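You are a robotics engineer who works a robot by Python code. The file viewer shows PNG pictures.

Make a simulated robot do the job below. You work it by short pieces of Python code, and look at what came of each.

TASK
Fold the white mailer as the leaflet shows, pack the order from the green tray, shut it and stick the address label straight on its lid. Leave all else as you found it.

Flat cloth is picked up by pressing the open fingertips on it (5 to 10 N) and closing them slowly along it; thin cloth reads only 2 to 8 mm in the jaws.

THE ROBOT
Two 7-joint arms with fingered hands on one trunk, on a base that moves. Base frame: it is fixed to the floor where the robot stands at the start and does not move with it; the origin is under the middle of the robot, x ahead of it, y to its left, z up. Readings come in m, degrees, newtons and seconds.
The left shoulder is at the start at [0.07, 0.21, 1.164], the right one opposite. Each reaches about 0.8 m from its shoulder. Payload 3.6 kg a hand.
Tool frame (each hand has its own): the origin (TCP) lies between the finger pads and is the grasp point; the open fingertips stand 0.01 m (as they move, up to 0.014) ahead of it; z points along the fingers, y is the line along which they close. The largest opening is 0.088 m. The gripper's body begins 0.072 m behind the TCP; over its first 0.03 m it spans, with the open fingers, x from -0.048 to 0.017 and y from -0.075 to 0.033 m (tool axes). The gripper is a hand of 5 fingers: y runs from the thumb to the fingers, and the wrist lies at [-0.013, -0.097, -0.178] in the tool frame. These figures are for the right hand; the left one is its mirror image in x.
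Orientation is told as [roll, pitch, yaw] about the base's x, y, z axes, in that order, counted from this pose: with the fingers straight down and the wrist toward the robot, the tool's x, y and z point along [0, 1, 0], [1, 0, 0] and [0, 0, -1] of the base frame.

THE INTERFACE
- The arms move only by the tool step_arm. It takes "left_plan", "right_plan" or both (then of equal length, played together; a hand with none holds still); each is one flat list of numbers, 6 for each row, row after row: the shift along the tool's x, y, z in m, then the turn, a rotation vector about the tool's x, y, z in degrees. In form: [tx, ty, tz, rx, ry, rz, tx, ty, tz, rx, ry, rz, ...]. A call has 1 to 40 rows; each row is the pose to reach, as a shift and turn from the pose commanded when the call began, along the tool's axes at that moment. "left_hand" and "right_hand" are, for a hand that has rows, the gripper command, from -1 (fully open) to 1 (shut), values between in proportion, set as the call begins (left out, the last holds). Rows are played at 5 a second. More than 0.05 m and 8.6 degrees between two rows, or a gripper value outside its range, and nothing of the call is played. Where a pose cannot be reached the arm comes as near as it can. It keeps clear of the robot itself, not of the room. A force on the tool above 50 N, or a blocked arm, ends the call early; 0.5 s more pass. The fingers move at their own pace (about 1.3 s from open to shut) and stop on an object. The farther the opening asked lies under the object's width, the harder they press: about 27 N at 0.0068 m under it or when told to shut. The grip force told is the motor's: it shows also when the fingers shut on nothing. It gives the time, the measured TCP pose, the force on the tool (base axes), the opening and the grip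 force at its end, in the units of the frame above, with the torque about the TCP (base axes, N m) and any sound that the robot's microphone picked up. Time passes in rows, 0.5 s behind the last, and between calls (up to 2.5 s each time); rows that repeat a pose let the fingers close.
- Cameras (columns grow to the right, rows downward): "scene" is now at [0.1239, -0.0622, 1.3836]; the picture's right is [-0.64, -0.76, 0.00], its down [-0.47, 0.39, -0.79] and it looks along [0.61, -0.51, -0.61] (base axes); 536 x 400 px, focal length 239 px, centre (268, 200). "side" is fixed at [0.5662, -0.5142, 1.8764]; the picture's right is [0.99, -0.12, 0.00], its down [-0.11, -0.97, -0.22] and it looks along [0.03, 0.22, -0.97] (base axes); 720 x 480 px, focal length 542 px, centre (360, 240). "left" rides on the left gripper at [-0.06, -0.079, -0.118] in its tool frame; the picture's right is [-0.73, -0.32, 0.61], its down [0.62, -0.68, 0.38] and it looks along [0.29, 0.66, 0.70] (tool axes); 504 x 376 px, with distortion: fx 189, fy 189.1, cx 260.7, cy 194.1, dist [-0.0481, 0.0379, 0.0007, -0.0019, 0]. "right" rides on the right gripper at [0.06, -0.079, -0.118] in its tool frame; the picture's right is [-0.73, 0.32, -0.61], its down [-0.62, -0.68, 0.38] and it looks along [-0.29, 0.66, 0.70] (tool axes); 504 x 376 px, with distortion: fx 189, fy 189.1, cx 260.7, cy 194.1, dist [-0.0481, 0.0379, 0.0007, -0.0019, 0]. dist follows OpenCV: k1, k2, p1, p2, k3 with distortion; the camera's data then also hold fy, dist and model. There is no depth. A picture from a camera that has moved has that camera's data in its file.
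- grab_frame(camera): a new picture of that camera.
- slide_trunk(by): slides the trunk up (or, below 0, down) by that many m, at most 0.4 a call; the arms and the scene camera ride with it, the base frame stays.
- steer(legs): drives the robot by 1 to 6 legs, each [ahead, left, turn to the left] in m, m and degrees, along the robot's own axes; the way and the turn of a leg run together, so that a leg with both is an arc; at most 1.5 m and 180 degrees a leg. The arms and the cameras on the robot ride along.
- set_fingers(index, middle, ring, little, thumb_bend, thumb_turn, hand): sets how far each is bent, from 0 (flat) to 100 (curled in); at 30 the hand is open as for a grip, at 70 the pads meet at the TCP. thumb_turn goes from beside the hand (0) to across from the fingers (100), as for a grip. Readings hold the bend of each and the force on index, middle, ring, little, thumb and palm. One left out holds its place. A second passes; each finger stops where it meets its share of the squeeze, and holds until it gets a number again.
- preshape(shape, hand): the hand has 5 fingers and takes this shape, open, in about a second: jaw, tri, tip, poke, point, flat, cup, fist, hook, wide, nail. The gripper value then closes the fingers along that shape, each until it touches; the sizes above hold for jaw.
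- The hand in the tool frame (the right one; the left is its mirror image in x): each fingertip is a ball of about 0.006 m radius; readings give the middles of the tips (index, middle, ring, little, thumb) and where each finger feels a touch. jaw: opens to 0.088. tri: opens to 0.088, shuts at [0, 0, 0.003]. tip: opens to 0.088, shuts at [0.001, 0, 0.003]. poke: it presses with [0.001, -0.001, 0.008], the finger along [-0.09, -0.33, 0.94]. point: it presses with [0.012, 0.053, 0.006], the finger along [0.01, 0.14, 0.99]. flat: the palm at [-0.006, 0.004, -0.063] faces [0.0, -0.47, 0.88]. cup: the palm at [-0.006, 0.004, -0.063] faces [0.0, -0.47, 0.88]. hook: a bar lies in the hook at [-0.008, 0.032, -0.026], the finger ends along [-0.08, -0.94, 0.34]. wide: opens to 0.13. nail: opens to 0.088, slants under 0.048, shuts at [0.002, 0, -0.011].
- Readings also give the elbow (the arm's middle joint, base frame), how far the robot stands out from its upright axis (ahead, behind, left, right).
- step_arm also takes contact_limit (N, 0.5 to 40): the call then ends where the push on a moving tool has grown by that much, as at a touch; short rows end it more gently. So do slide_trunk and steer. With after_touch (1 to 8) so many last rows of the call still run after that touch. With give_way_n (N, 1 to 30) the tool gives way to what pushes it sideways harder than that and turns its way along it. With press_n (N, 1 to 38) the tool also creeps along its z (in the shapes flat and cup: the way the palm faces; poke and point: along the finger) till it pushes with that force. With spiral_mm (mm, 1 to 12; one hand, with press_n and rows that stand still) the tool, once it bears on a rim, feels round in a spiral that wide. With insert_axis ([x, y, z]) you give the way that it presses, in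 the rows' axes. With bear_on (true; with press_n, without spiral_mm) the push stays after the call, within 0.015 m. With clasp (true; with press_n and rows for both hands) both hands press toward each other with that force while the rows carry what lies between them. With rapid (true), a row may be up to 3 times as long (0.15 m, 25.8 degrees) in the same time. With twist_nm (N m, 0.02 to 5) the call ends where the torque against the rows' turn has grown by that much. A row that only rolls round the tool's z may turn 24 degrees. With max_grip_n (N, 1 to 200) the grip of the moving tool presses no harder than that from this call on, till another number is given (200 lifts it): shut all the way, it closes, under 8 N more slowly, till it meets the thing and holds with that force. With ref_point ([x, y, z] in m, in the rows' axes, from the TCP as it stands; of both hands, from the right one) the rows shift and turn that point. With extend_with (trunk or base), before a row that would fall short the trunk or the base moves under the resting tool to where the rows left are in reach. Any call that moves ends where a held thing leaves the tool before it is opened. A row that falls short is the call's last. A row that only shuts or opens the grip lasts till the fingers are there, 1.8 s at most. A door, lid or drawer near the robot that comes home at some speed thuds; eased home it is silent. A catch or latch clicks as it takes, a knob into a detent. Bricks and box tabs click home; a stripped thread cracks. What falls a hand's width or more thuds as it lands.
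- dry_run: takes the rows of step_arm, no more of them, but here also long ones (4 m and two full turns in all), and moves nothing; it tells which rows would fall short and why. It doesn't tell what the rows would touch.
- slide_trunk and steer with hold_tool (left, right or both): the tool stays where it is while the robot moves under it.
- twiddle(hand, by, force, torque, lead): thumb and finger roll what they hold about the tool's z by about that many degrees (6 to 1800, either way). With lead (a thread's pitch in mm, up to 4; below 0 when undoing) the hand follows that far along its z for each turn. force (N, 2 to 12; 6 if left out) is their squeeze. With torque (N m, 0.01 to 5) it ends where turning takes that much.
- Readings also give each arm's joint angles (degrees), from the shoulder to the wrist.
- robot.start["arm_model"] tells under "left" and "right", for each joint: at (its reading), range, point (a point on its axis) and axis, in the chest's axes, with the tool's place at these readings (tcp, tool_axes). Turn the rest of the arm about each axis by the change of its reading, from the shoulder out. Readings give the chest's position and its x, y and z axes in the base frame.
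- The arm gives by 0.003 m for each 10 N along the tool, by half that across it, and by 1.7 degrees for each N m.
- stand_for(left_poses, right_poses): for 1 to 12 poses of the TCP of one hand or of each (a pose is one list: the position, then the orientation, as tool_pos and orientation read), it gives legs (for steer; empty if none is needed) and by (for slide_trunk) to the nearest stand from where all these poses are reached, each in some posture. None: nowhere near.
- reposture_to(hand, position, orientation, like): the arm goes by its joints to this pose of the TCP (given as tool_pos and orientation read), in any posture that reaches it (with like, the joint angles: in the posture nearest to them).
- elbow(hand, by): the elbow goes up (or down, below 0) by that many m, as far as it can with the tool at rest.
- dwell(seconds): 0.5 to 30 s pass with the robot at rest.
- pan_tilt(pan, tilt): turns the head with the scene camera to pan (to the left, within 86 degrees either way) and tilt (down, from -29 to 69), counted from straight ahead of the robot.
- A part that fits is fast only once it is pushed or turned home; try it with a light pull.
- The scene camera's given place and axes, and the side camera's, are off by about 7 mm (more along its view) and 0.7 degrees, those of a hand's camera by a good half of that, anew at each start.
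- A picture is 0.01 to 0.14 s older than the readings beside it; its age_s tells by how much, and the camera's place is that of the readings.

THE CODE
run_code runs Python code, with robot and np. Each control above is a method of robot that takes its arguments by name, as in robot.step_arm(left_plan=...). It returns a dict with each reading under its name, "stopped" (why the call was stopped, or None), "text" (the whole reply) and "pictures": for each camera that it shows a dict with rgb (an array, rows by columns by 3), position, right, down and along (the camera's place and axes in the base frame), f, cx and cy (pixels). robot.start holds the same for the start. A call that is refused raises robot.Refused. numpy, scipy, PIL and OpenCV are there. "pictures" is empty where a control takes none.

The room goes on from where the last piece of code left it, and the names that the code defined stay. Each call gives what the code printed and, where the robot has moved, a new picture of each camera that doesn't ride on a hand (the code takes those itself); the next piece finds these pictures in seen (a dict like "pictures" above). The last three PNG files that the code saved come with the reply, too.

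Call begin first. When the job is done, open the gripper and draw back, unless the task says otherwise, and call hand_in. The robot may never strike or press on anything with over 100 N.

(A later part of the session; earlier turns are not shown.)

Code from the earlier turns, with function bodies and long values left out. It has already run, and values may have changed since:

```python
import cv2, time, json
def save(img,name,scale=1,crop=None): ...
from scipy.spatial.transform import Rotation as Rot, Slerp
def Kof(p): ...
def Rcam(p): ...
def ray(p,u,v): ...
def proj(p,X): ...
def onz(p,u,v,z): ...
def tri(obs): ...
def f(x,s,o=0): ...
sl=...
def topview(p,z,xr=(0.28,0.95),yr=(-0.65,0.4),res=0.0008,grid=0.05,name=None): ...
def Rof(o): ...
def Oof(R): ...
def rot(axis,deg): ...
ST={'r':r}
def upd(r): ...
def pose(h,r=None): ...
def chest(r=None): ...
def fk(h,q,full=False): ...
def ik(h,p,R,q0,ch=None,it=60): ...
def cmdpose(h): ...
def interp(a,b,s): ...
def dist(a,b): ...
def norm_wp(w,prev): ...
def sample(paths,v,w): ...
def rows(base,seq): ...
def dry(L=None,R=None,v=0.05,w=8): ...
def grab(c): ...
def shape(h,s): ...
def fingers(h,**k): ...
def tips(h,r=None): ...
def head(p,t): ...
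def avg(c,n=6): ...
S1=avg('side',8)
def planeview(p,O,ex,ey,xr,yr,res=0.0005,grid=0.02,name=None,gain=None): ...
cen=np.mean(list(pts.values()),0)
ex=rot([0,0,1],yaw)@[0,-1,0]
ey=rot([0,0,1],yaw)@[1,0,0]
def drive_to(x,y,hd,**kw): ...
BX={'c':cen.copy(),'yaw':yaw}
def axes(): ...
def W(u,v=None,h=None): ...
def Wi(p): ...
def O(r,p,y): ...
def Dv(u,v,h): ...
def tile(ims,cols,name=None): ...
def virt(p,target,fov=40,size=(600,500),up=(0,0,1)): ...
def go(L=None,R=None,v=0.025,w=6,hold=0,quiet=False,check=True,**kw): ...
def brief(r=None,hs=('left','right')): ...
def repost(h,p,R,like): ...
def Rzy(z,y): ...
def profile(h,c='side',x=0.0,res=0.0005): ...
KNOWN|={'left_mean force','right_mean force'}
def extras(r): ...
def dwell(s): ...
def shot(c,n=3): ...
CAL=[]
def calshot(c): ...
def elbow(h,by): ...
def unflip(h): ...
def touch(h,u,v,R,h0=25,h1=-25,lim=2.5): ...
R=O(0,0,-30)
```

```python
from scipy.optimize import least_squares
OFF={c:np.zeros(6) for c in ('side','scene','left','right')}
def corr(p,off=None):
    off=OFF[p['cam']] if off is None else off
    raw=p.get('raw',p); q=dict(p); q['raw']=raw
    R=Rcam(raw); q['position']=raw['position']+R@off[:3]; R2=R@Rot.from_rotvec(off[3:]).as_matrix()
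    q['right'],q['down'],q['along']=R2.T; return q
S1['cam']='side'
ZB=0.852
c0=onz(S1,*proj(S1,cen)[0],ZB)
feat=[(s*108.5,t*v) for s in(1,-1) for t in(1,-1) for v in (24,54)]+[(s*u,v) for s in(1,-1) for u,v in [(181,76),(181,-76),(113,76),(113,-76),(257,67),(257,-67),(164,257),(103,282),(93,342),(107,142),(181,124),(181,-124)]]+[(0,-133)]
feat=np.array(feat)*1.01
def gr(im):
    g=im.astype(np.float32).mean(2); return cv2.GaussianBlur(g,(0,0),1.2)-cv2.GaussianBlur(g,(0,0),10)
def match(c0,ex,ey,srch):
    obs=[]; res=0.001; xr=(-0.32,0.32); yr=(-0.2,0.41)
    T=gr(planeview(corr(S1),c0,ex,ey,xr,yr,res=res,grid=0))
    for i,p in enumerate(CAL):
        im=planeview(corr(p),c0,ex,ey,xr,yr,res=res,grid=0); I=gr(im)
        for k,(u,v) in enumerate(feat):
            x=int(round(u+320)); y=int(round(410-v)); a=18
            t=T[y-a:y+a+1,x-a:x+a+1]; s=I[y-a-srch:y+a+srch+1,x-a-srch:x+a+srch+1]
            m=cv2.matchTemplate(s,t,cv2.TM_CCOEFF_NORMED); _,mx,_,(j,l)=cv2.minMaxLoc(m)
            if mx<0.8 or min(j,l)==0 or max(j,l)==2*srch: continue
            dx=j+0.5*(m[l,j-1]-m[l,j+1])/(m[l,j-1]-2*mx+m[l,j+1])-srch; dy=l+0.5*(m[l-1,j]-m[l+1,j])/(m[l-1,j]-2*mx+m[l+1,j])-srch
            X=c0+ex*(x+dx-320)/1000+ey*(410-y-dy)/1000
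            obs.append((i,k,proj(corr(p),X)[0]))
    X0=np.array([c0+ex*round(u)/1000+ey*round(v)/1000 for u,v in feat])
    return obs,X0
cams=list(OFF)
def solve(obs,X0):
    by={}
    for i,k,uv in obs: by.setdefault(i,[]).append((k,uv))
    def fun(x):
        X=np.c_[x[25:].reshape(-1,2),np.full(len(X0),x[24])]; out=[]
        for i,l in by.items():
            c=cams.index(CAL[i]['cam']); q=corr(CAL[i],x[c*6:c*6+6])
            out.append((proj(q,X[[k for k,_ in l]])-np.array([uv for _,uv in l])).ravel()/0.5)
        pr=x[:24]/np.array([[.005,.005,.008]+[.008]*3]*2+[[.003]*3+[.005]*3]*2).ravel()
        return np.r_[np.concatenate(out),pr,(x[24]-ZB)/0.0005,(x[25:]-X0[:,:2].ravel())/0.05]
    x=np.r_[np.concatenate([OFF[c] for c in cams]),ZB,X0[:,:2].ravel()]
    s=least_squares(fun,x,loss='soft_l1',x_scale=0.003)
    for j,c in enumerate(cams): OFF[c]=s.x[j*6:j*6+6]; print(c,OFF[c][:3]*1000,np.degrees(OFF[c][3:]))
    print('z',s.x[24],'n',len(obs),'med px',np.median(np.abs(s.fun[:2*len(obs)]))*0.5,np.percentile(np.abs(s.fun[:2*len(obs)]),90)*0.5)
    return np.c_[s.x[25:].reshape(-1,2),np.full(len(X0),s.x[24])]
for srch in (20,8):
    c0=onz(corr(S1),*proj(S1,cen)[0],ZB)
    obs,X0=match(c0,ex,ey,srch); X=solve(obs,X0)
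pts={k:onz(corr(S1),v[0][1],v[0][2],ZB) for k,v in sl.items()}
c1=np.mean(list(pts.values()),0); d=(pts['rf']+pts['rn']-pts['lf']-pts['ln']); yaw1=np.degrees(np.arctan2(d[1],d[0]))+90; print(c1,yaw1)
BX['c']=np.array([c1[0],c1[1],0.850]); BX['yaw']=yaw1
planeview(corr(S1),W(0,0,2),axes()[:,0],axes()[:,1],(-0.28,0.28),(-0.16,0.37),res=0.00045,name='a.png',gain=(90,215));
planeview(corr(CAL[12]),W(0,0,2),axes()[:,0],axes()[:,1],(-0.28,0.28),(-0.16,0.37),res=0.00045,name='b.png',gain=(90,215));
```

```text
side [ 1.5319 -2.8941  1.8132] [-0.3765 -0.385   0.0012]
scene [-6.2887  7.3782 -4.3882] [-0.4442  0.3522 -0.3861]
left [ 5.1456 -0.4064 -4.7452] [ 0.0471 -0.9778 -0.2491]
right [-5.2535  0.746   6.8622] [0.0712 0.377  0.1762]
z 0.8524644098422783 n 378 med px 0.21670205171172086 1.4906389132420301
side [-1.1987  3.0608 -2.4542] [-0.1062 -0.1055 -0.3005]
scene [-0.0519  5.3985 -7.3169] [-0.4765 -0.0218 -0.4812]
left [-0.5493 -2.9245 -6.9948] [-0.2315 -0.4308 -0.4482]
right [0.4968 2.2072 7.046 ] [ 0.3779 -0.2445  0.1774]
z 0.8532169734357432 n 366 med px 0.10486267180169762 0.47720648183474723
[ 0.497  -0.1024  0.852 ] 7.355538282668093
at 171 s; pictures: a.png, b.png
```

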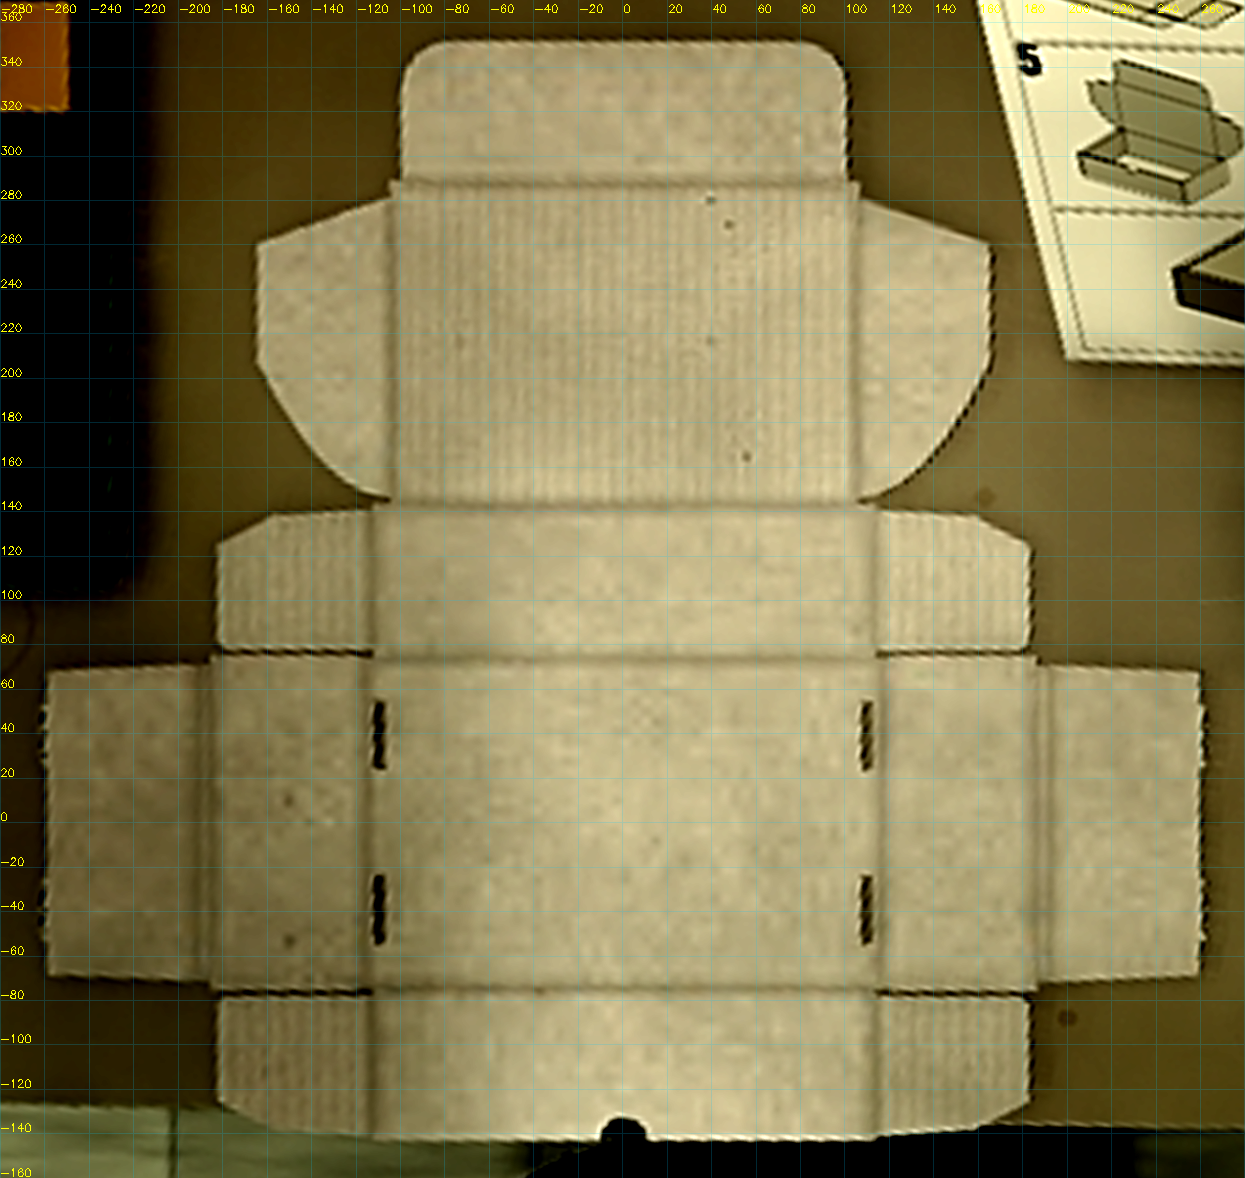

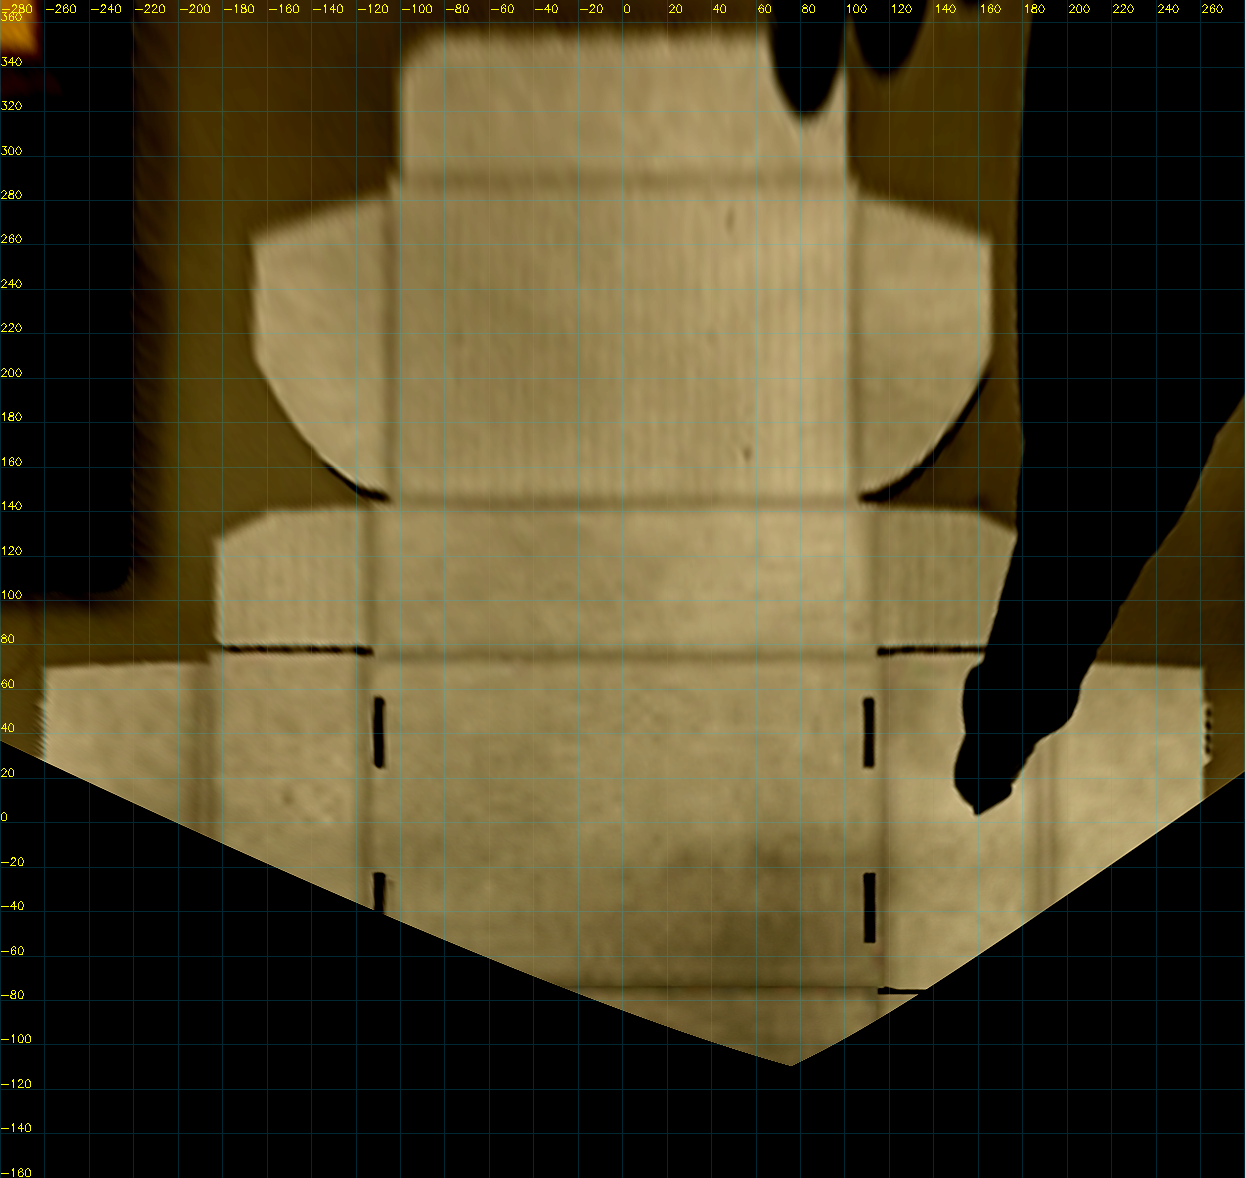

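```python
c0=onz(corr(S1),*proj(S1,cen)[0],ZB); obs,X0=match(c0,ex,ey,6); X=solve(obs,X0)
pts={k:onz(corr(S1),v[0][1],v[0][2],0.8528) for k,v in sl.items()}
c1=np.mean(list(pts.values()),0); d=(pts['rf']+pts['rn']-pts['lf']-pts['ln']); yaw1=np.degrees(np.arctan2(d[1],d[0]))+90; print(c1,yaw1)
BX['c']=np.array([c1[0],c1[1],0.850]); BX['yaw']=yaw1; BX0=dict(BX)
def shot(c,n=3):
    p=avg(c,n); p['cam']=c; return corr(p)
# panels: name:(parent, hinge point, hinge axis (positive = inward fold), polygon)
PN={}
def rect(u0,u1,v0,v1): return [(u0,v0),(u1,v0),(u1,v1),(u0,v1)]
PN['base']=(None,None,None,rect(-115.7,115.7,-74.7,74.7))
PN['front']=('base',(0,-74.7),(-1,0),rect(-112.5,112.5,-74.7,-143))
PN['back']=('base',(0,74.7),(1,0),rect(-112.5,112.5,74.7,143))
PN['lid']=('back',(0,143),(1,0),rect(-104.5,104.5,143,288))
PN['tuck']=('lid',(0,288),(1,0),[(-100.3,288),(100.3,288),(100.3,333),(95,346),(82,351.5),(-82,351.5),(-95,346),(-100.3,333)])
for s,n in ((1,'R'),(-1,'L')):
    PN['side'+n]=('base',(s*115.7,0),(0,-s),rect(s*115.7,s*186,-75,75))
    PN['rim'+n]=('side'+n,(s*186,0),(0,-s),rect(s*186,s*192.5,-72,72))
    PN['in'+n]=('rim'+n,(s*192.5,0),(0,-s),[(s*192.5,-72),(s*260,-68),(s*260,68),(s*192.5,72)])
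    for t,m,par in ((-1,'ef','front'),(1,'eb','back')):
        PN[m+n]=(par,(s*112.5,0),(0,-s),[(s*112.5,t*78),(s*183,t*78),(s*183,t*125),(s*159,t*138.5),(s*112.5,t*141)])
    PN['dust'+n]=('lid',(s*104.5,0),(0,-s),[(s*u,v) for u,v in [(104.5,145.5),(117,148),(129,155),(142,168),(154,187),(165.5,208),(165.5,260),(104.5,281)]])
ANG={k:0.0 for k in PN if k!='base'}
TH=1.4
def ptf(name,A=None):
    A=A or ANG
    if name=='base':
        return A.get('_R',np.eye(3)),np.array(A.get('_t',(0,0,0)),float)+np.array([0,0,TH])
    par,hp,ax,_=PN[name]; R,t=ptf(par,A); Rl=rot([ax[0],ax[1],0],A[name]); hp=np.array([hp[0],hp[1],0.])
    return R@Rl,R@(hp-Rl@hp)+t
def ppt(name,u,v,n=0,A=None):
    R,t=ptf(name,A); return R@np.array([u,v,n],float)+t
def overlay(p,A=None,scale=2,crop=None,hands=True,names=None):
    im=cv2.resize(p['rgb'],None,fx=scale,fy=scale,interpolation=cv2.INTER_CUBIC); ov=im.copy()
    for k in (names or PN):
        poly=np.array([ppt(k,u,v,0,A) for u,v in PN[k][3]]); pl=[]
        for i in range(len(poly)):
            a,b=poly[i],poly[(i+1)%len(poly)]; pl+=[a+(b-a)*s for s in np.linspace(0,1,8)]
        uv=(proj(p,[W(x) for x in pl])+0.5)*scale-0.5
        for a,b in zip(uv[:-1],uv[1:]):
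            if max(np.abs(a).max(),np.abs(b).max())<3000: cv2.line(ov,tuple((a*16).astype(int)),tuple((b*16).astype(int)),(255,0,0),1,cv2.LINE_AA,4)
    if hands:
        for h in ('left','right'):
            for t in (proj(p,tips(h))+0.5)*scale:
                if np.abs(t).max()<3000: cv2.circle(ov,tuple(t.astype(int)),2,(0,255,255),-1)
    im=cv2.addWeighted(im,0.4,ov,0.6,0)
    return im
def look(cs=('side','scene'),A=None,tgt=(0,40,40),span=0.62,ov=True,size=(900,760),name='a.png'):
    ims=[]; global LAST
    for c in cs:
        p=shot(c); LAST[c]=p
        if c in('side','scene'):
            d=np.linalg.norm(W(tgt)-p['position']); q=virt(p,W(tgt),np.degrees(2*np.arctan(span/2/d)),size,up=axes()[:,1] if c=='side' else (0,0,1)); s=1
        else: q=p; s=size[0]/504
        LAST['v'+c]=q
        ims.append(overlay(q,A,s) if ov else cv2.resize(q['rgb'],None,fx=s,fy=s,interpolation=cv2.INTER_CUBIC))
    tile(ims,min(2,len(ims)),name)
LAST={}
shape('left','jaw')
RL=O(0,0,-55)
go(L=(W(-5,30,40),RL),left_hand=-0.1,hold=3)
go(L=(W(-5,30,0),RL),v=0.004,contact_limit=3)
go(L=(None,None),press_n=7,hold=6)
p0=pose('left')[0]
go(L=(p0+Dv(0,-30,0),RL),v=0.004,press_n=7,bear_on=True,hold=3)
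print(Wi(tips('left')))
look()
```

```text
side [-0.9466  3.3189 -2.4053] [-0.0914 -0.1194 -0.3053]
scene [-0.135   5.3623 -7.348 ] [-0.4777 -0.018  -0.4841]
left [-0.4296 -2.9798 -7.032 ] [-0.241  -0.4531 -0.4531]
right [0.4092 2.0789 6.993 ] [ 0.3608 -0.2261  0.1772]
z 0.8532358539517305 n 364 med px 0.10439349223908323 0.4547327958785534
[ 0.497  -0.1027  0.8528] 7.363491201858466
 L uvh[-4.6 30.2 41.2] o[ -0.4  -0.5 -55.2] F[-0.3 -0.5 -0.8] w47.1 g0.2 ff[0.0, 0.0, 0.1, 0.0, 0.0, 0.0] q[63, 17, -82, 61, 77, -41, -15]
  ! left_touch: [-, [0.0064, 0.0289, 0.0106], -, -, -]
  ! stopped in row 10 (left hand): the force on the tool changed by as much as was asked; the commanded pose now lies on the row's line, as far along as the tool got
  STOPPED: stopped in row 10 (left hand): the force on the tool changed by as much as was asked; the commanded pose now lies on the row's line, as far along as the tool got
 L uvh[-2.9 32.5 11.9] o[ -0.1  -0.1 -55.1] F[ 0.6 -0.3  0.9] w47.6 g0.0 ff[0.2, 1.0, 0.1, 0.0, 0.1, 0.1] q[61, 14, -82, 55, 78, -39, -20]
  ! left_touch: [[-0.008, 0.0322, 0.0097], [0.0076, 0.0283, 0.0096], -, -, [-0.0024, -0.0355, 0.0092]]
 L uvh[-2.9 32.4 11.7] o[ -0.1  -0.2 -55. ] F[-0.3 -2.7  6. ] w48.0 g0.0 ff[0.7, 4.2, 0.1, 0.1, 1.5, 0.1] q[60, 13, -81, 54, 78, -39, -20]
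  ! left_still pressing with: 7
  ! left_touch: [[-0.0084, 0.0308, 0.0096], [0.0069, 0.0307, 0.0097], -, -, -]
 L uvh[-0.7  2.5 12. ] o[  0.2  -0.2 -54.9] F[-0.4  2.   7.6] w48.2 g0.1 ff[4.0, 3.7, 0.0, 0.0, 0.0, 0.1] q[60, 19, -84, 67, 69, -38, -8]
[[ 25.0702  15.6211   9.3856]
 [ 19.9813  29.2831   9.0477]
 [ 10.7794  38.6904  12.1857]
 [  5.4336  50.0488  22.1365]
 [-24.9966 -15.581    9.6915]]
at 184 s; pictures: scene, side, a.png
```

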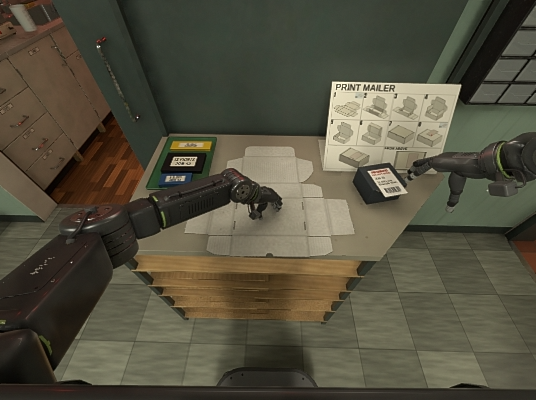

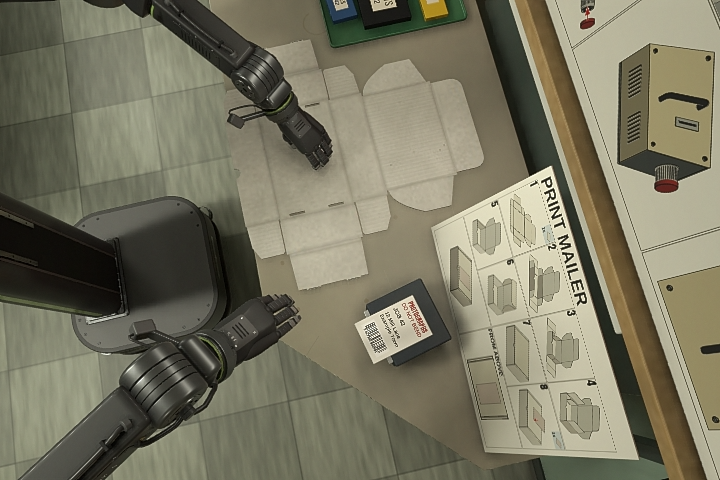

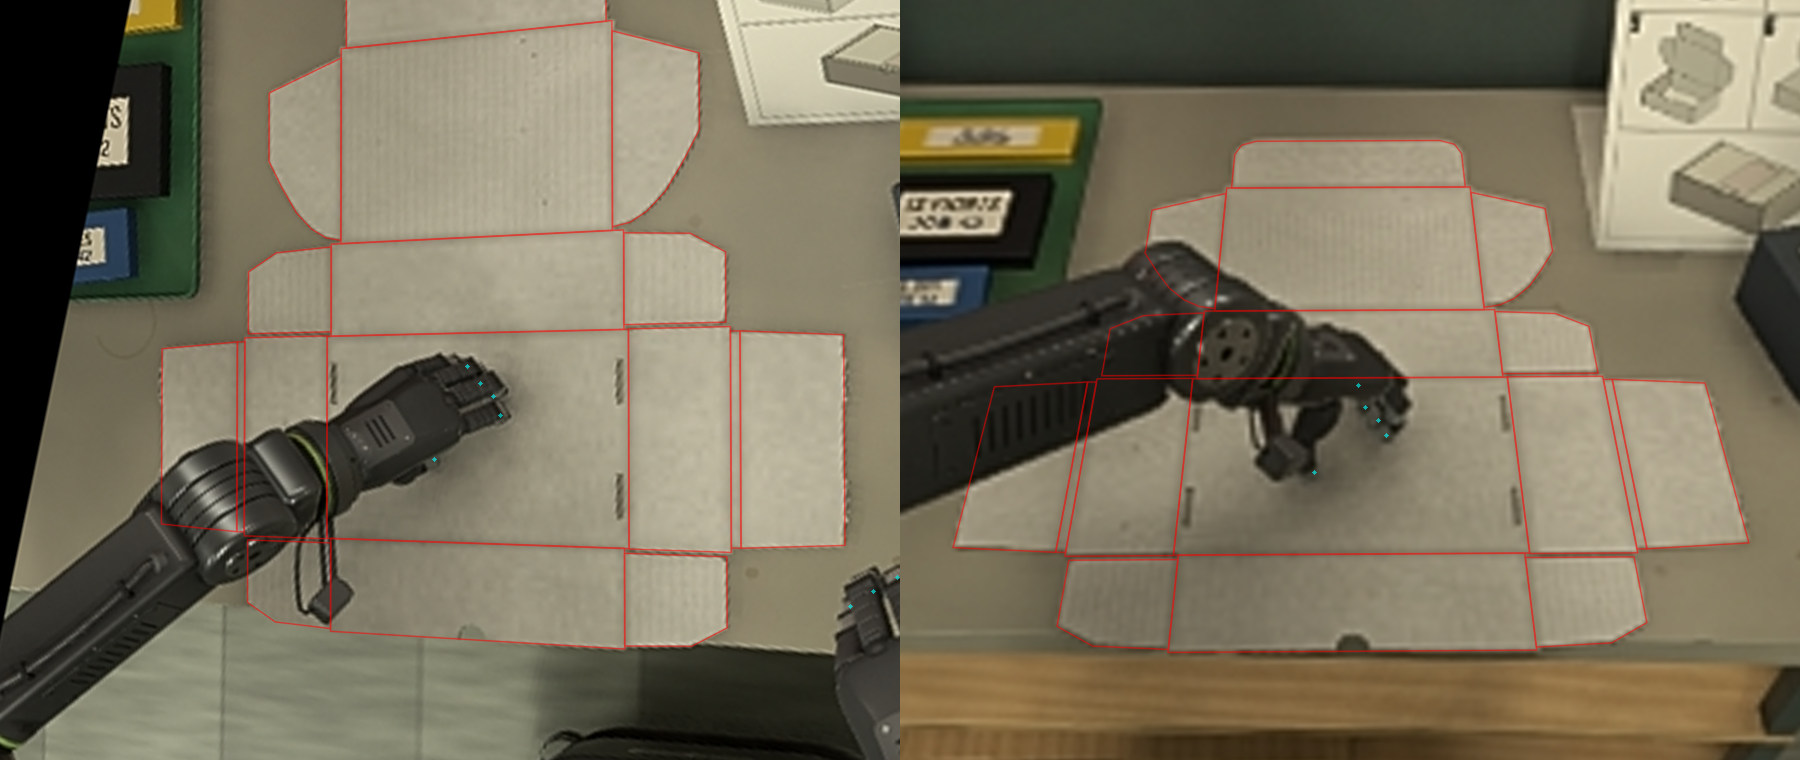

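```python
def up(h,d,**kw):
    p,R=cmdpose(h); return go(**{h[0].upper():(p+np.array([0,0,d/1000]),R)},**kw)
def at(tool_pt,uvh,R): return (W(uvh)-R@np.array(tool_pt)/1000,R)
def extras(r):
    for l in r['text'].split('\n'):
        k=l.split(':')[0]
        if k not in KNOWN and l.strip() and 'joints allow' not in l and not l.startswith('stopped in row'): print('  !',l)
up('left',50,quiet=True)
shape('left','flat'); dwell(1); print(ST['r']['left_fingertips'])
mt=np.array(ST['r']['left_fingertips'][1])*1000
RL=O(0,0,-50)
go(L=at(mt,(0,45,25),RL),hold=3)
go(L=at(mt,(0,45,0),RL),v=0.004,contact_limit=2.5)
go(L=(None,None),press_n=6,hold=6,insert_axis=[0,0,1])
p0=pose('left')[0]
go(L=(p0+Dv(0,-30,0),RL),v=0.004,press_n=6,bear_on=True,hold=3,insert_axis=[0,0,1])
print(Wi(tips('left')))
look()
```

```text
[[-0.0096, 0.0805, -0.0212], [0.0098, 0.0881, -0.0156], [0.0274, 0.0826, -0.0199], [0.0466, 0.0615, -0.0287], [-0.0344, 0.0486, -0.0392]]
 L uvh[-62.  -19.9   9.3] o[ -0.1   0.1 -50.4] F[ 0.5 -1.7 -1.6] w80.5 g0.1 ff[0.0, 0.0, 0.1, 0.1, 0.0, 0.1] q[56, 30, -82, 79, 63, -38, 0]
  ! left_touch: [-, [0.009, 0.0902, -0.013], -, -, -]
  STOPPED: stopped in row 7 (left hand): the force on the tool changed by as much as was asked; the commanded pose now lies on the row's line, as far along as the tool got
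 L uvh[-62.8 -18.2  -9.7] o[  0.2  -0.2 -49.9] F[ 0.3 -0.7  1.4] w80.5 g0.1 ff[0.0, 1.4, 0.0, 0.0, 0.1, 0.0] q[56, 29, -84, 76, 63, -35, 0]
  ! left_touch: [-, [0.0092, 0.0906, -0.0153], -, -, -]
 L uvh[-60.3 -18.3 -13. ] o[  0.2  -0.7 -49.9] F[-2.1 -2.4  5.6] w0.2 g0.0 ff[0.0, 5.2, 0.2, 0.0, 0.0, 0.1] q[55, 29, -84, 75, 63, -34, -1]
  ! left_still pressing with: 6
  ! left_touch: [-, [0.0087, 0.0887, -0.0132], -, -, -]
 L uvh[-61.5 -47.2  -9.9] o[  0.1  -0.5 -49.4] F[1.  3.2 7.3] w0.2 g0.1 ff[0.0, 7.0, 0.0, 0.0, 0.0, 0.0] q[53, 32, -83, 84, 54, -36, 8]
[[  5.7677  -2.2294  11.9849]
 [ -0.4518  17.2195   6.6869]
 [-16.7286  27.2246  10.7678]
 [-43.57    28.4105  21.7293]
 [ -3.8379 -42.2766  31.3523]]
at 200 s; pictures: scene, side, a.png
```

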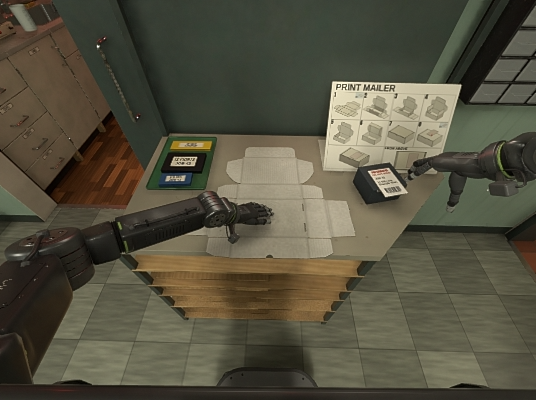

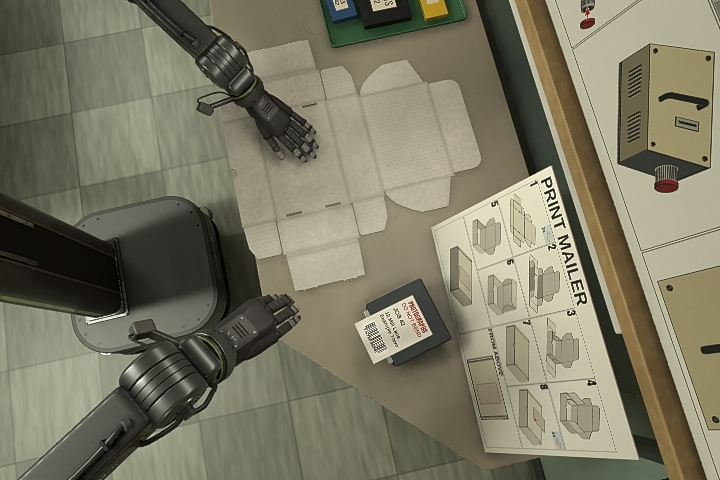

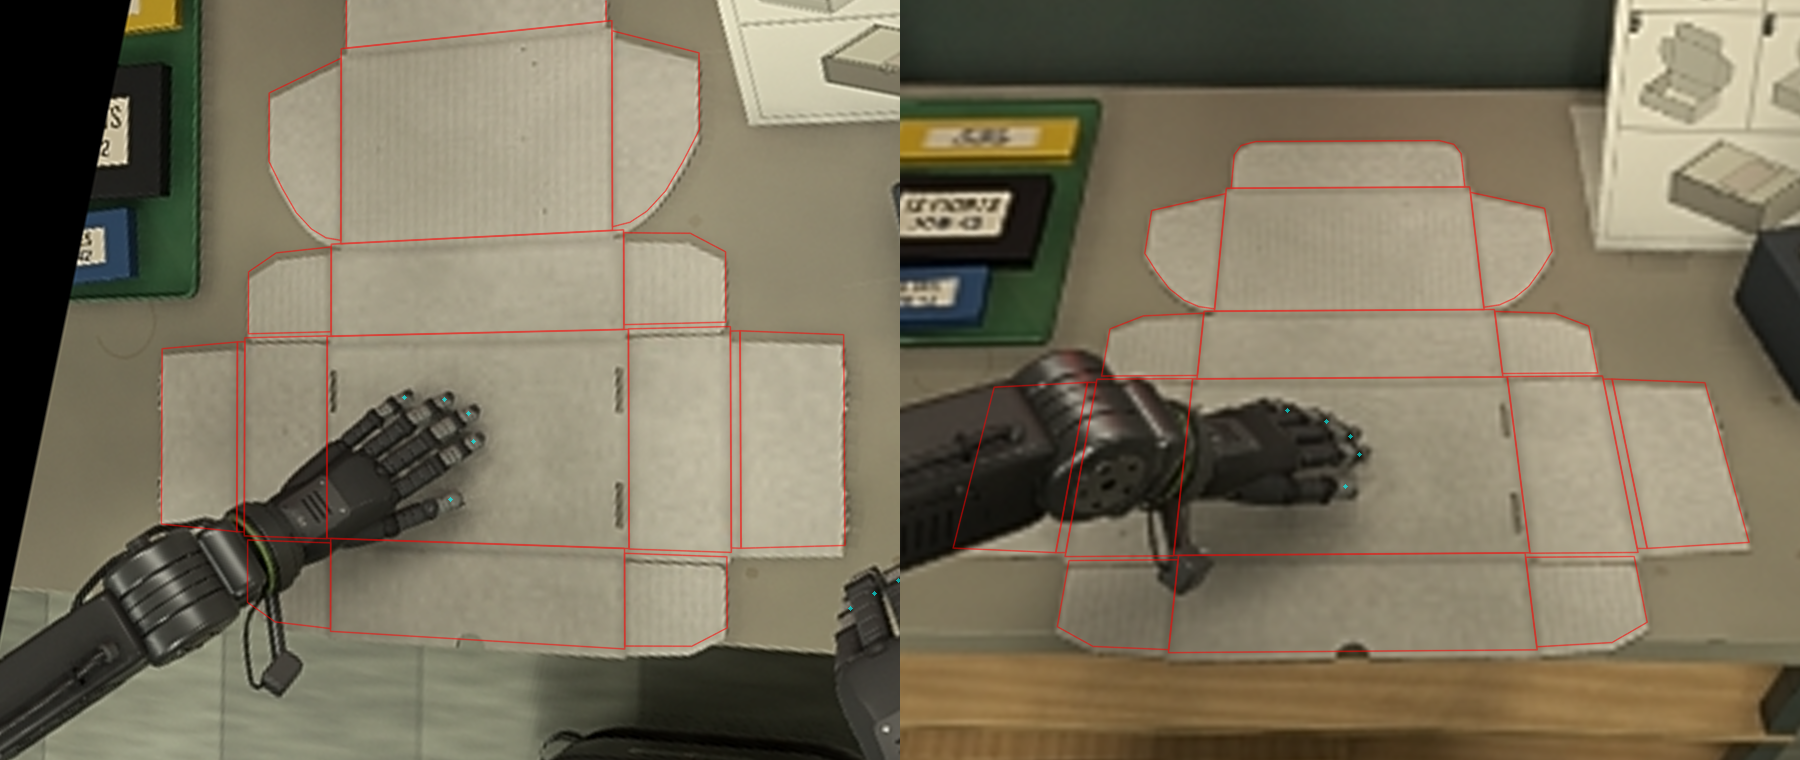

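```python
from scipy.ndimage import map_coordinates
from scipy.optimize import minimize
from matplotlib.path import Path as MPath
```

```text
Traceback (most recent call last):
  File "code24", line 4, in <module>
    from matplotlib.path import Path as MPath
ModuleNotFoundError: No module named 'matplotlib'
at 200 s; pictures: none, as the robot has not moved
```

```python
from scipy.ndimage import map_coordinates
from scipy.optimize import minimize
def edge_samples(k,step=7):
    poly=np.array(PN[k][3],float); P_=[];T_=[];Wt=[]
    hinges=[(PN[n][1],PN[n][2]) for n in PN if n!='base' and (n==k or PN[n][0]==k)]
    for i in range(len(poly)):
        a,b=poly[i],poly[(i+1)%len(poly)]; L=np.linalg.norm(b-a); t=(b-a)/L
        ish=any(abs(t[0]*ax[1]-t[1]*ax[0])<0.01 and abs((a-hp)@np.array([-ax[1],ax[0]]))<0.5 for hp,ax in hinges)
        n=max(1,int(L/step))
        for s in (np.arange(n)+0.5)/n: P_.append(np.r_[a+(b-a)*s,0]);T_.append(np.r_[t,0]);Wt.append(0.4 if ish else 1)
    return np.array(P_),np.array(T_),np.array(Wt)
ES={k:edge_samples(k) for k in PN}
def inpoly(poly,x,y):
    poly=np.array(poly,float); s=None; pos=np.ones(len(x),bool); neg=pos.copy()
    for i in range(len(poly)):
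        a,b=poly[i],poly[(i+1)%len(poly)]; c=((b[0]-a[0])*(y-a[1])-(b[1]-a[1])*(x-a[0]))/np.linalg.norm(b-a)
        pos&=c>1; neg&=c<-1
    return pos|neg
def prep(p,sig):
    key=('g',sig)
    if key not in p:
        g=cv2.GaussianBlur(p['rgb'].astype(np.float32)[...,2],(0,0),sig); dark=cv2.erode(p['rgb'].astype(np.float32).mean(2),np.ones((5,5)))>62
        p[key]=(cv2.Sobel(g,cv2.CV_32F,1,0)/8*sig*dark,cv2.Sobel(g,cv2.CV_32F,0,1)/8*sig*dark)
    return p[key]
def score(A,ps,names,sig,occ=True):
    TF={k:ptf(k,A) for k in PN}
    X=np.vstack([ES[k][0]@TF[k][0].T+TF[k][1] for k in names]); T=np.vstack([ES[k][1]@TF[k][0].T for k in names]); w=np.concatenate([ES[k][2] for k in names])
    ax=axes(); Xw=BX['c']+X@ax.T/1000; Tw=T@ax.T*0.001; tot=0
    for p in ps:
        vis=np.ones(len(X),bool)
        if occ:
            o=Wi(p['position'])
            for k,(R,t) in TF.items():
                ol=R.T@(o-t); Xl=(X-t)@R; cr=(Xl[:,2]*ol[2]<0)&(np.abs(Xl[:,2])>2)
                if cr.any():
                    s=Xl[cr,2]/(Xl[cr,2]-ol[2]); H=Xl[cr]+(ol-Xl[cr])*s[:,None]; idx=np.where(cr)[0]; vis[idx[inpoly(PN[k][3],H[:,0],H[:,1])]]=False
        uv=proj(p,Xw); d=proj(p,Xw+Tw)-uv; d/=np.linalg.norm(d,axis=1,keepdims=True)+1e-9
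        gx,gy=prep(p,sig); c=[uv[:,1],uv[:,0]]
        a_=map_coordinates(gx,c,order=1); b_=map_coordinates(gy,c,order=1)
        g=np.maximum(np.abs(-a_*d[:,1]+b_*d[:,0])-np.abs(a_*d[:,0]+b_*d[:,1]),0)
        tot+=(np.tanh(g/6)*w*vis).sum()
    return tot
def sub(k): return [k]+[m for n in PN if PN[n][0]==k for m in sub(n)]
def setpose(du,dv,dy):
    BX['c']=W(du,dv,0); BX['yaw']+=dy
def fitpose(cs=('side',),names=None,rng=12,yr=0,apply=True):
    ps=[LAST[c] for c in cs]; names=names or list(PN)
    def f_(x,sig):
        A=dict(ANG); A['_t']=(x[0],x[1],0); A['_R']=rot([0,0,1],x[2]/3+1e-9); return -score(A,ps,names,sig,occ=True)
    g=[(a,b,c*3) for a in np.arange(-rng,rng+1,4) for b in np.arange(-rng,rng+1,4) for c in np.arange(-yr,yr+0.1,1.5)]
    x=np.array(min(g,key=lambda x:f_(x,1.6)),float)
    for sig in (1.6,0.8):
        s=minimize(f_,x,args=(sig,),method='Nelder-Mead',options={'initial_simplex':x+np.vstack([np.zeros(3),np.eye(3)*1.5]),'xatol':0.1,'fatol':0.05}); x=s.x
    print('pose shift',np.round(x*[1,1,1/3],1),'score',round(-s.fun,1))
    if apply: setpose(x[0],x[1],x[2]/3)
def fitang(k,lo,hi,cs=('side','scene'),names=None,st=1.0):
    ps=[LAST[c] for c in cs]; sc=[]; al=np.arange(lo,hi+.01,st)
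    for a in al:
        A=dict(ANG); A[k]=a; sc.append(score(A,ps,names or sub(k),0.9))
    sc=np.array(sc); ANG[k]=float(al[sc.argmax()]); print(k,ANG[k],'score %.1f med %.1f'%(sc.max(),np.median(sc)))
def show(cs=('side','scene'),tgt=(0,40,40),span=0.62,ov=True,size=(900,760),name='a.png',A=None):
    ims=[]
    for c in cs:
        p=LAST[c]
        if c in('side','scene'):
            d=np.linalg.norm(W(tgt)-p['position']); q=virt(p,W(tgt),np.degrees(2*np.arctan(span/2/d)),size,up=axes()[:,1] if c=='side' else (0,0,1)); s=1
        else: q=p; s=size[0]/504
        LAST['v'+c]=q
        ims.append(overlay(q,A,s) if ov else cv2.resize(q['rgb'],None,fx=s,fy=s,interpolation=cv2.INTER_CUBIC))
    tile(ims,min(2,len(ims)),name)
def snap(cs=('side','scene')):
    for c in cs: LAST[c]=shot(c)
def look(cs=('side','scene'),**k): snap(cs); show(cs,**k)
t0=time.time(); fitpose(); print(time.time()-t0); show()
# table's front edge in world
EDGE=[BX0['c']+rot([0,0,1],BX0['yaw'])@np.array([v,-u,0])/1000 for u,v in ((-270,-126.5),(270,-139))]
def edge_v(u):
    a,b=Wi(EDGE[0]),Wi(EDGE[1]); return a[1]+(b[1]-a[1])*(u-a[0])/(b[0]-a[0])
print(edge_v(-100),edge_v(0),edge_v(100))
```

```text
pose shift [-2.6 -5.6 -0.2] score 310.5
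0.8552453517913818
-125.17828773938587 -127.10323131126134 -129.0281748831368
at 200 s; pictures: a.png
```

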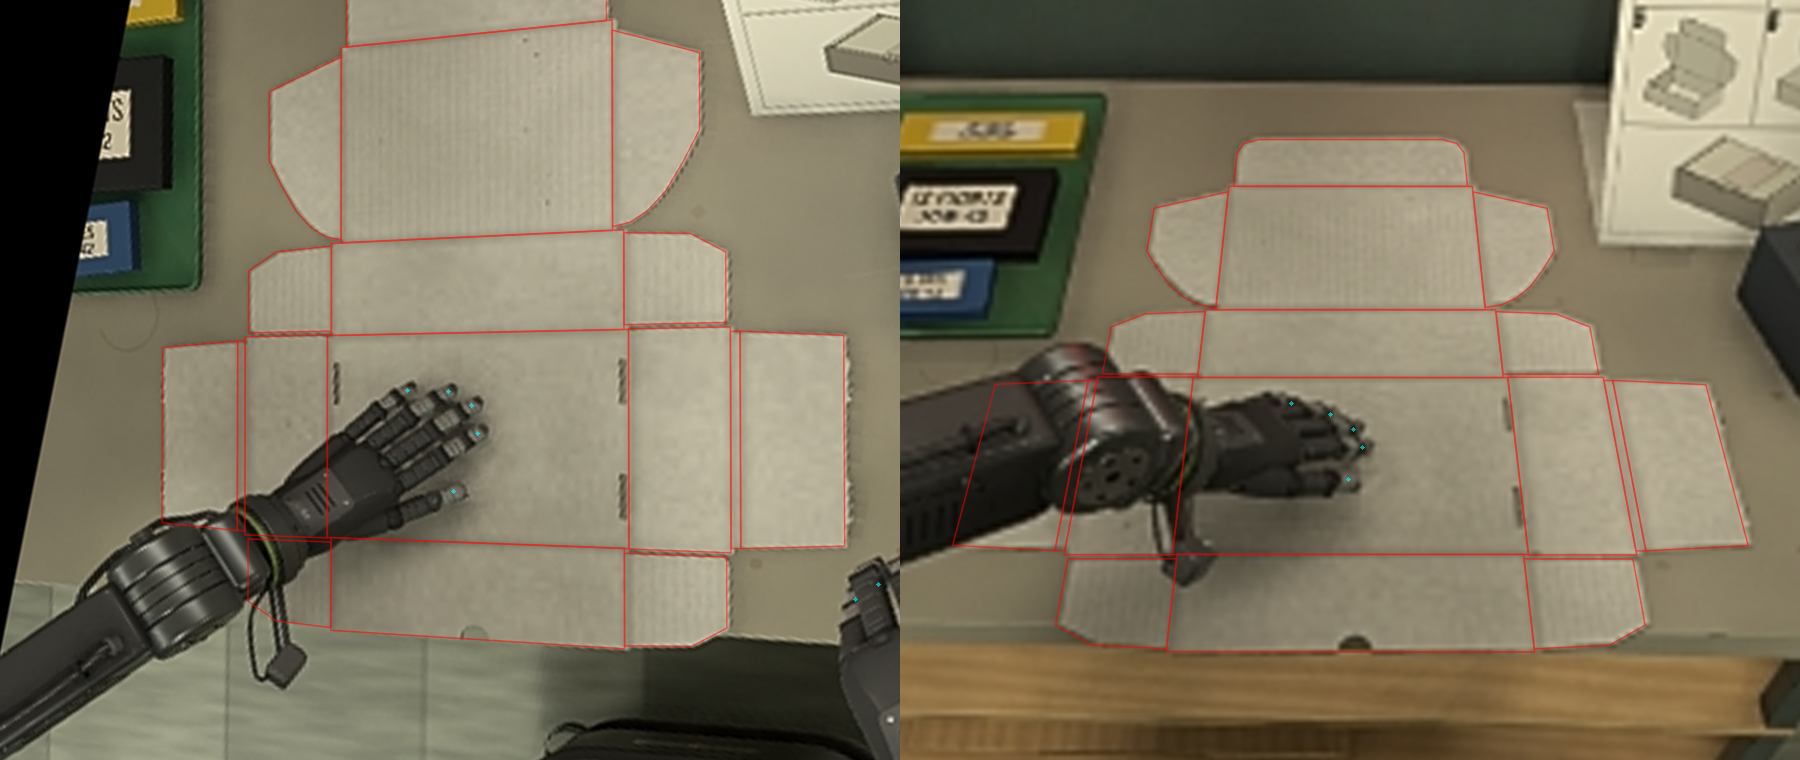

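```python
def edge_samples(k,step=7):
    poly=np.array(PN[k][3],float); P_=[];T_=[];Hn=[]
    hinges=[(n,PN[n][1],PN[n][2]) for n in PN if n!='base' and (n==k or PN[n][0]==k)]
    for i in range(len(poly)):
        a,b=poly[i],poly[(i+1)%len(poly)]; L=np.linalg.norm(b-a); t=(b-a)/L
        ish=[n for n,hp,ax in hinges if abs(t[0]*ax[1]-t[1]*ax[0])<0.01 and abs((a-hp)@np.array([-ax[1],ax[0]]))<0.5]
        n=max(1,int(L/step))
        for s in (np.arange(n)+0.5)/n: P_.append(np.r_[a+(b-a)*s,0]);T_.append(np.r_[t,0]);Hn.append(ish[0] if ish else '')
    return np.array(P_),np.array(T_),Hn
ES={k:edge_samples(k) for k in PN}
SLOT=np.array([(s*109.7,t*v,1) for s in(1,-1) for t in(1,-1) for v in np.linspace(27,52,6)])
def prep(p,sig):
    key=('g2',sig)
    if key not in p:
        g=cv2.GaussianBlur(p['rgb'].astype(np.float32)[...,2],(0,0),sig); dark=cv2.erode(p['rgb'].astype(np.float32).mean(2),np.ones((5,5)))>45
        p[key]=(cv2.Sobel(g,cv2.CV_32F,1,0)/8*sig*dark,cv2.Sobel(g,cv2.CV_32F,0,1)/8*sig*dark,cv2.GaussianBlur(g,(0,0),4)-g)
    return p[key]
def score(A,ps,names,sig,occ=True):
    TF={k:ptf(k,A) for k in PN}
    X=np.vstack([ES[k][0]@TF[k][0].T+TF[k][1] for k in names]); T=np.vstack([ES[k][1]@TF[k][0].T for k in names])
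    w=np.array([1 if not n else 0.5*(abs(A[n])>40) for k in names for n in ES[k][2]]); n0=len(X)
    if 'base' in names: X=np.vstack([X,SLOT@TF['base'][0].T+TF['base'][1]])
    ax=axes(); Xw=BX['c']+X@ax.T/1000; Tw=T@ax.T*0.001; tot=0
    for p in ps:
        vis=np.ones(len(X),bool); o=Wi(p['position'])
        for k,(R,t) in TF.items():
            ol=R.T@(o-t); Xl=(X-t)@R; cr=(Xl[:,2]*ol[2]<0)&(np.abs(Xl[:,2])>2)
            if cr.any():
                s=Xl[cr,2]/(Xl[cr,2]-ol[2]); H=Xl[cr]+(ol-Xl[cr])*s[:,None]; idx=np.where(cr)[0]; vis[idx[inpoly(PN[k][3],H[:,0],H[:,1])]]=False
        uva=proj(p,Xw); uv=uva[:n0]; d=proj(p,Xw[:n0]+Tw)-uv; d/=np.linalg.norm(d,axis=1,keepdims=True)+1e-9
        gx,gy,dk=prep(p,sig); c=[uv[:,1],uv[:,0]]
        a_=map_coordinates(gx,c,order=1); b_=map_coordinates(gy,c,order=1)
        g=np.maximum(np.abs(-a_*d[:,1]+b_*d[:,0])-np.abs(a_*d[:,0]+b_*d[:,1]),0)
        tot+=(np.tanh(g/8)*w*vis[:n0]).sum()
        if len(X)>n0: tot+=3*(np.tanh(np.maximum(map_coordinates(dk,[uva[n0:,1],uva[n0:,0]],order=1),0)/40)*vis[n0:]).sum()
    return tot
fitpose(rng=4)
up('left',45,quiet=True); shape('left','jaw')
def press(h,uvh,R,N=7,pt=(0,0,9),**k):
    K=h[0].upper(); u,v,z=uvh
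    go(**{K:at(pt,(u,v,z+14),R)},hold=3,quiet=True,**k)
    go(**{K:at(pt,(u,v,z-8),R)},v=0.004,contact_limit=2.5,quiet=True)
    return go(**{K:(None,None)},press_n=N,hold=5,bear_on=True)
go(L=(W(-10,35,60),O(0,0,-65)),left_hand=0.8,hold=3,quiet=True)
press('left',(-10,35,3),O(0,0,-65),N=8)
shape('right','flat'); dwell(1); MT=np.array(ST['r']['right_fingertips'][1])*1000; print(ST['r']['right_fingertips'])
def fw(th,r,u=50,n=7.6):
    A=dict(ANG);A['front']=th; return ppt('front',u,-74.7-r,-n,A)
pre=[at(MT,(120,-200,120),O(0,-20,15)),at(MT,(50,-175,-20),O(0,-30,15)),at(MT,(50,-140,-16),O(0,-30,15))]
arc=[at(MT,fw(th,r),O(0,pi,15)) for th,r,pi in [(0,64,-30),(15,63,-30),(30,58,-28),(45,52,-25),(60,52,-22),(75,52,-18),(90,52,-15)]]
dry(R=pre+arc)
```

```text
pose shift [ 2.  -0.5  0.1] score 284.4
  ! left_touch: [-, -, -, -, [-0.0031, -0.0141, 0.0096]]
  STOPPED: stopped in row 5 (left hand): the force on the tool changed by as much as was asked; the commanded pose now lies on the row's line, as far along as the tool got
  ! left_still pressing with: 8
  ! left_touch: [[-0.0084, 0.0113, 0.0101], -, -, -, [-0.0031, -0.0136, 0.0096]]
 L uvh[-11.9  37.3  13.3] o[  0.1   0.2 -65.1] F[0.5 0.8 5.6] w9.2 g0.2 ff[4.4, 0.0, 0.0, 0.0, 1.8, 0.1] q[60, 12, -76, 49, 86, -45, -41]
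  ! left_still pressing with: 8
  ! left_touch: [[-0.0083, 0.0111, 0.01], -, -, -, [-0.0032, -0.014, 0.0097]]
  ! left_still pressing with: 8
  ! left_touch: [[-0.008, 0.0109, 0.0103], -, -, -, [-0.0027, -0.0139, 0.0105]]
[[0.0099, 0.0812, -0.02], [-0.0096, 0.0891, -0.0162], [-0.027, 0.0819, -0.0203], [-0.0458, 0.0617, -0.0278], [0.0339, 0.0478, -0.0402]]
dry: right hand would fall short: row 4, 5, 6, 7, 8, 9 (row 4: joint 4 at its end (1 is at the shoulder); short by 0.034 m and 3.0 degrees; another posture of the arm reaches the last pose; with extend_with the robot looks for a place from which the rows are in reach)
right fingertips at the last pose, as now bent (base frame): [[0.4, -0.147, 0.905], [0.415, -0.161, 0.903], [0.414, -0.18, 0.905], [0.402, -0.205, 0.907], [0.356, -0.138, 0.915]]
at 213 s; pictures: scene, side
```

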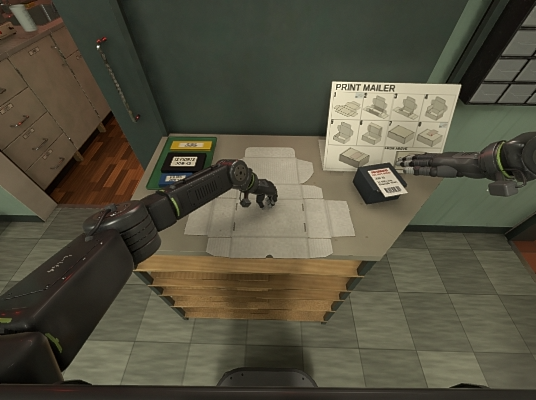

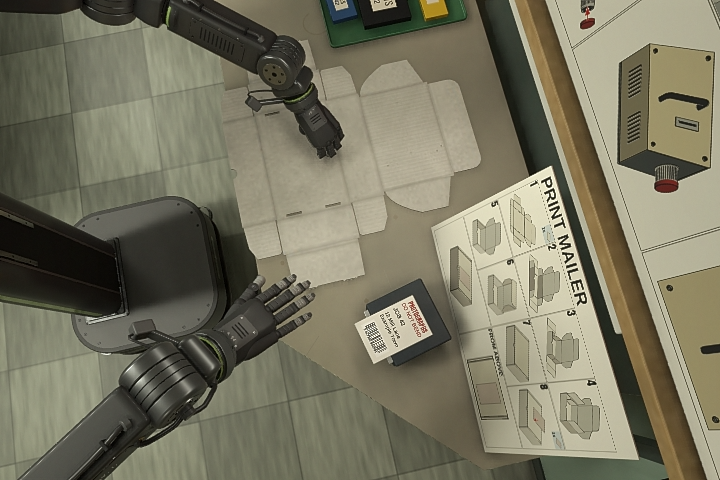

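```python
Y=22
pre=[at(MT,(300,-130,130),O(0,-5,30)),at(MT,(200,-175,40),O(0,-15,30)),at(MT,(100,-180,-20),O(0,-25,Y)),at(MT,(40,-170,-20),O(0,-28,Y))]
arc=[at(MT,(40,-140,-16),O(0,-28,Y))]+[at(MT,fw(th,r,40),O(0,pi,Y)) for th,r,pi in [(0,64,-28),(15,63,-28),(30,58,-27),(45,52,-25),(60,52,-22),(75,52,-18),(90,52,-15)]]
d=dry(R=pre+arc)
if 'every row' in d['text']:
    go(R=pre,hold=3); go(R=arc[0],v=0.008,hold=3); print(Wi(tips('right')))
    look(('side','right'),tgt=(0,-60,20),span=0.45)
```

```text
dry: every row is in reach
right fingertips at the last pose, as now bent (base frame): [[0.397, -0.139, 0.905], [0.414, -0.151, 0.903], [0.416, -0.17, 0.905], [0.406, -0.197, 0.907], [0.353, -0.136, 0.915]]
  ! left_still pressing with: 8
  ! left_touch: [[-0.0086, 0.0095, 0.0099], [0.0056, 0.0078, 0.0097], -, -, [-0.0026, -0.0117, 0.0101]]
 R uvh[  57.6 -238.2  -77. ] o[ -0.1 -28.1  22.2] F[-0.2  0.5 -0.8] w0.0 g0.0 ff[0.0, 0.0, 0.0, 0.0, 0.1, 0.0] q[34, 37, -114, 104, -52, -68, 114]
  ! left_still pressing with: 8
  ! left_touch: [[-0.0076, 0.0135, 0.0096], -, -, -, [-0.0034, -0.0126, 0.0101]]
 R uvh[  57.7 -212.2  -71.9] o[ -0.1 -28.1  22.2] F[ 0.8 -0.  -0.5] w0.0 g0.1 ff[0.0, 0.0, 0.1, 0.0, 0.0, 0.1] q[37, 37, -112, 103, -50, -64, 113]
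[[  24.8054 -158.5834  -14.2859]
 [  39.7945 -142.881   -15.6276]
 [  59.0326 -143.9944  -15.3754]
 [  84.6311 -155.9571  -16.4382]
 [  17.4927 -203.4932  -13.9764]]
at 222 s; pictures: scene, side, a.png
```

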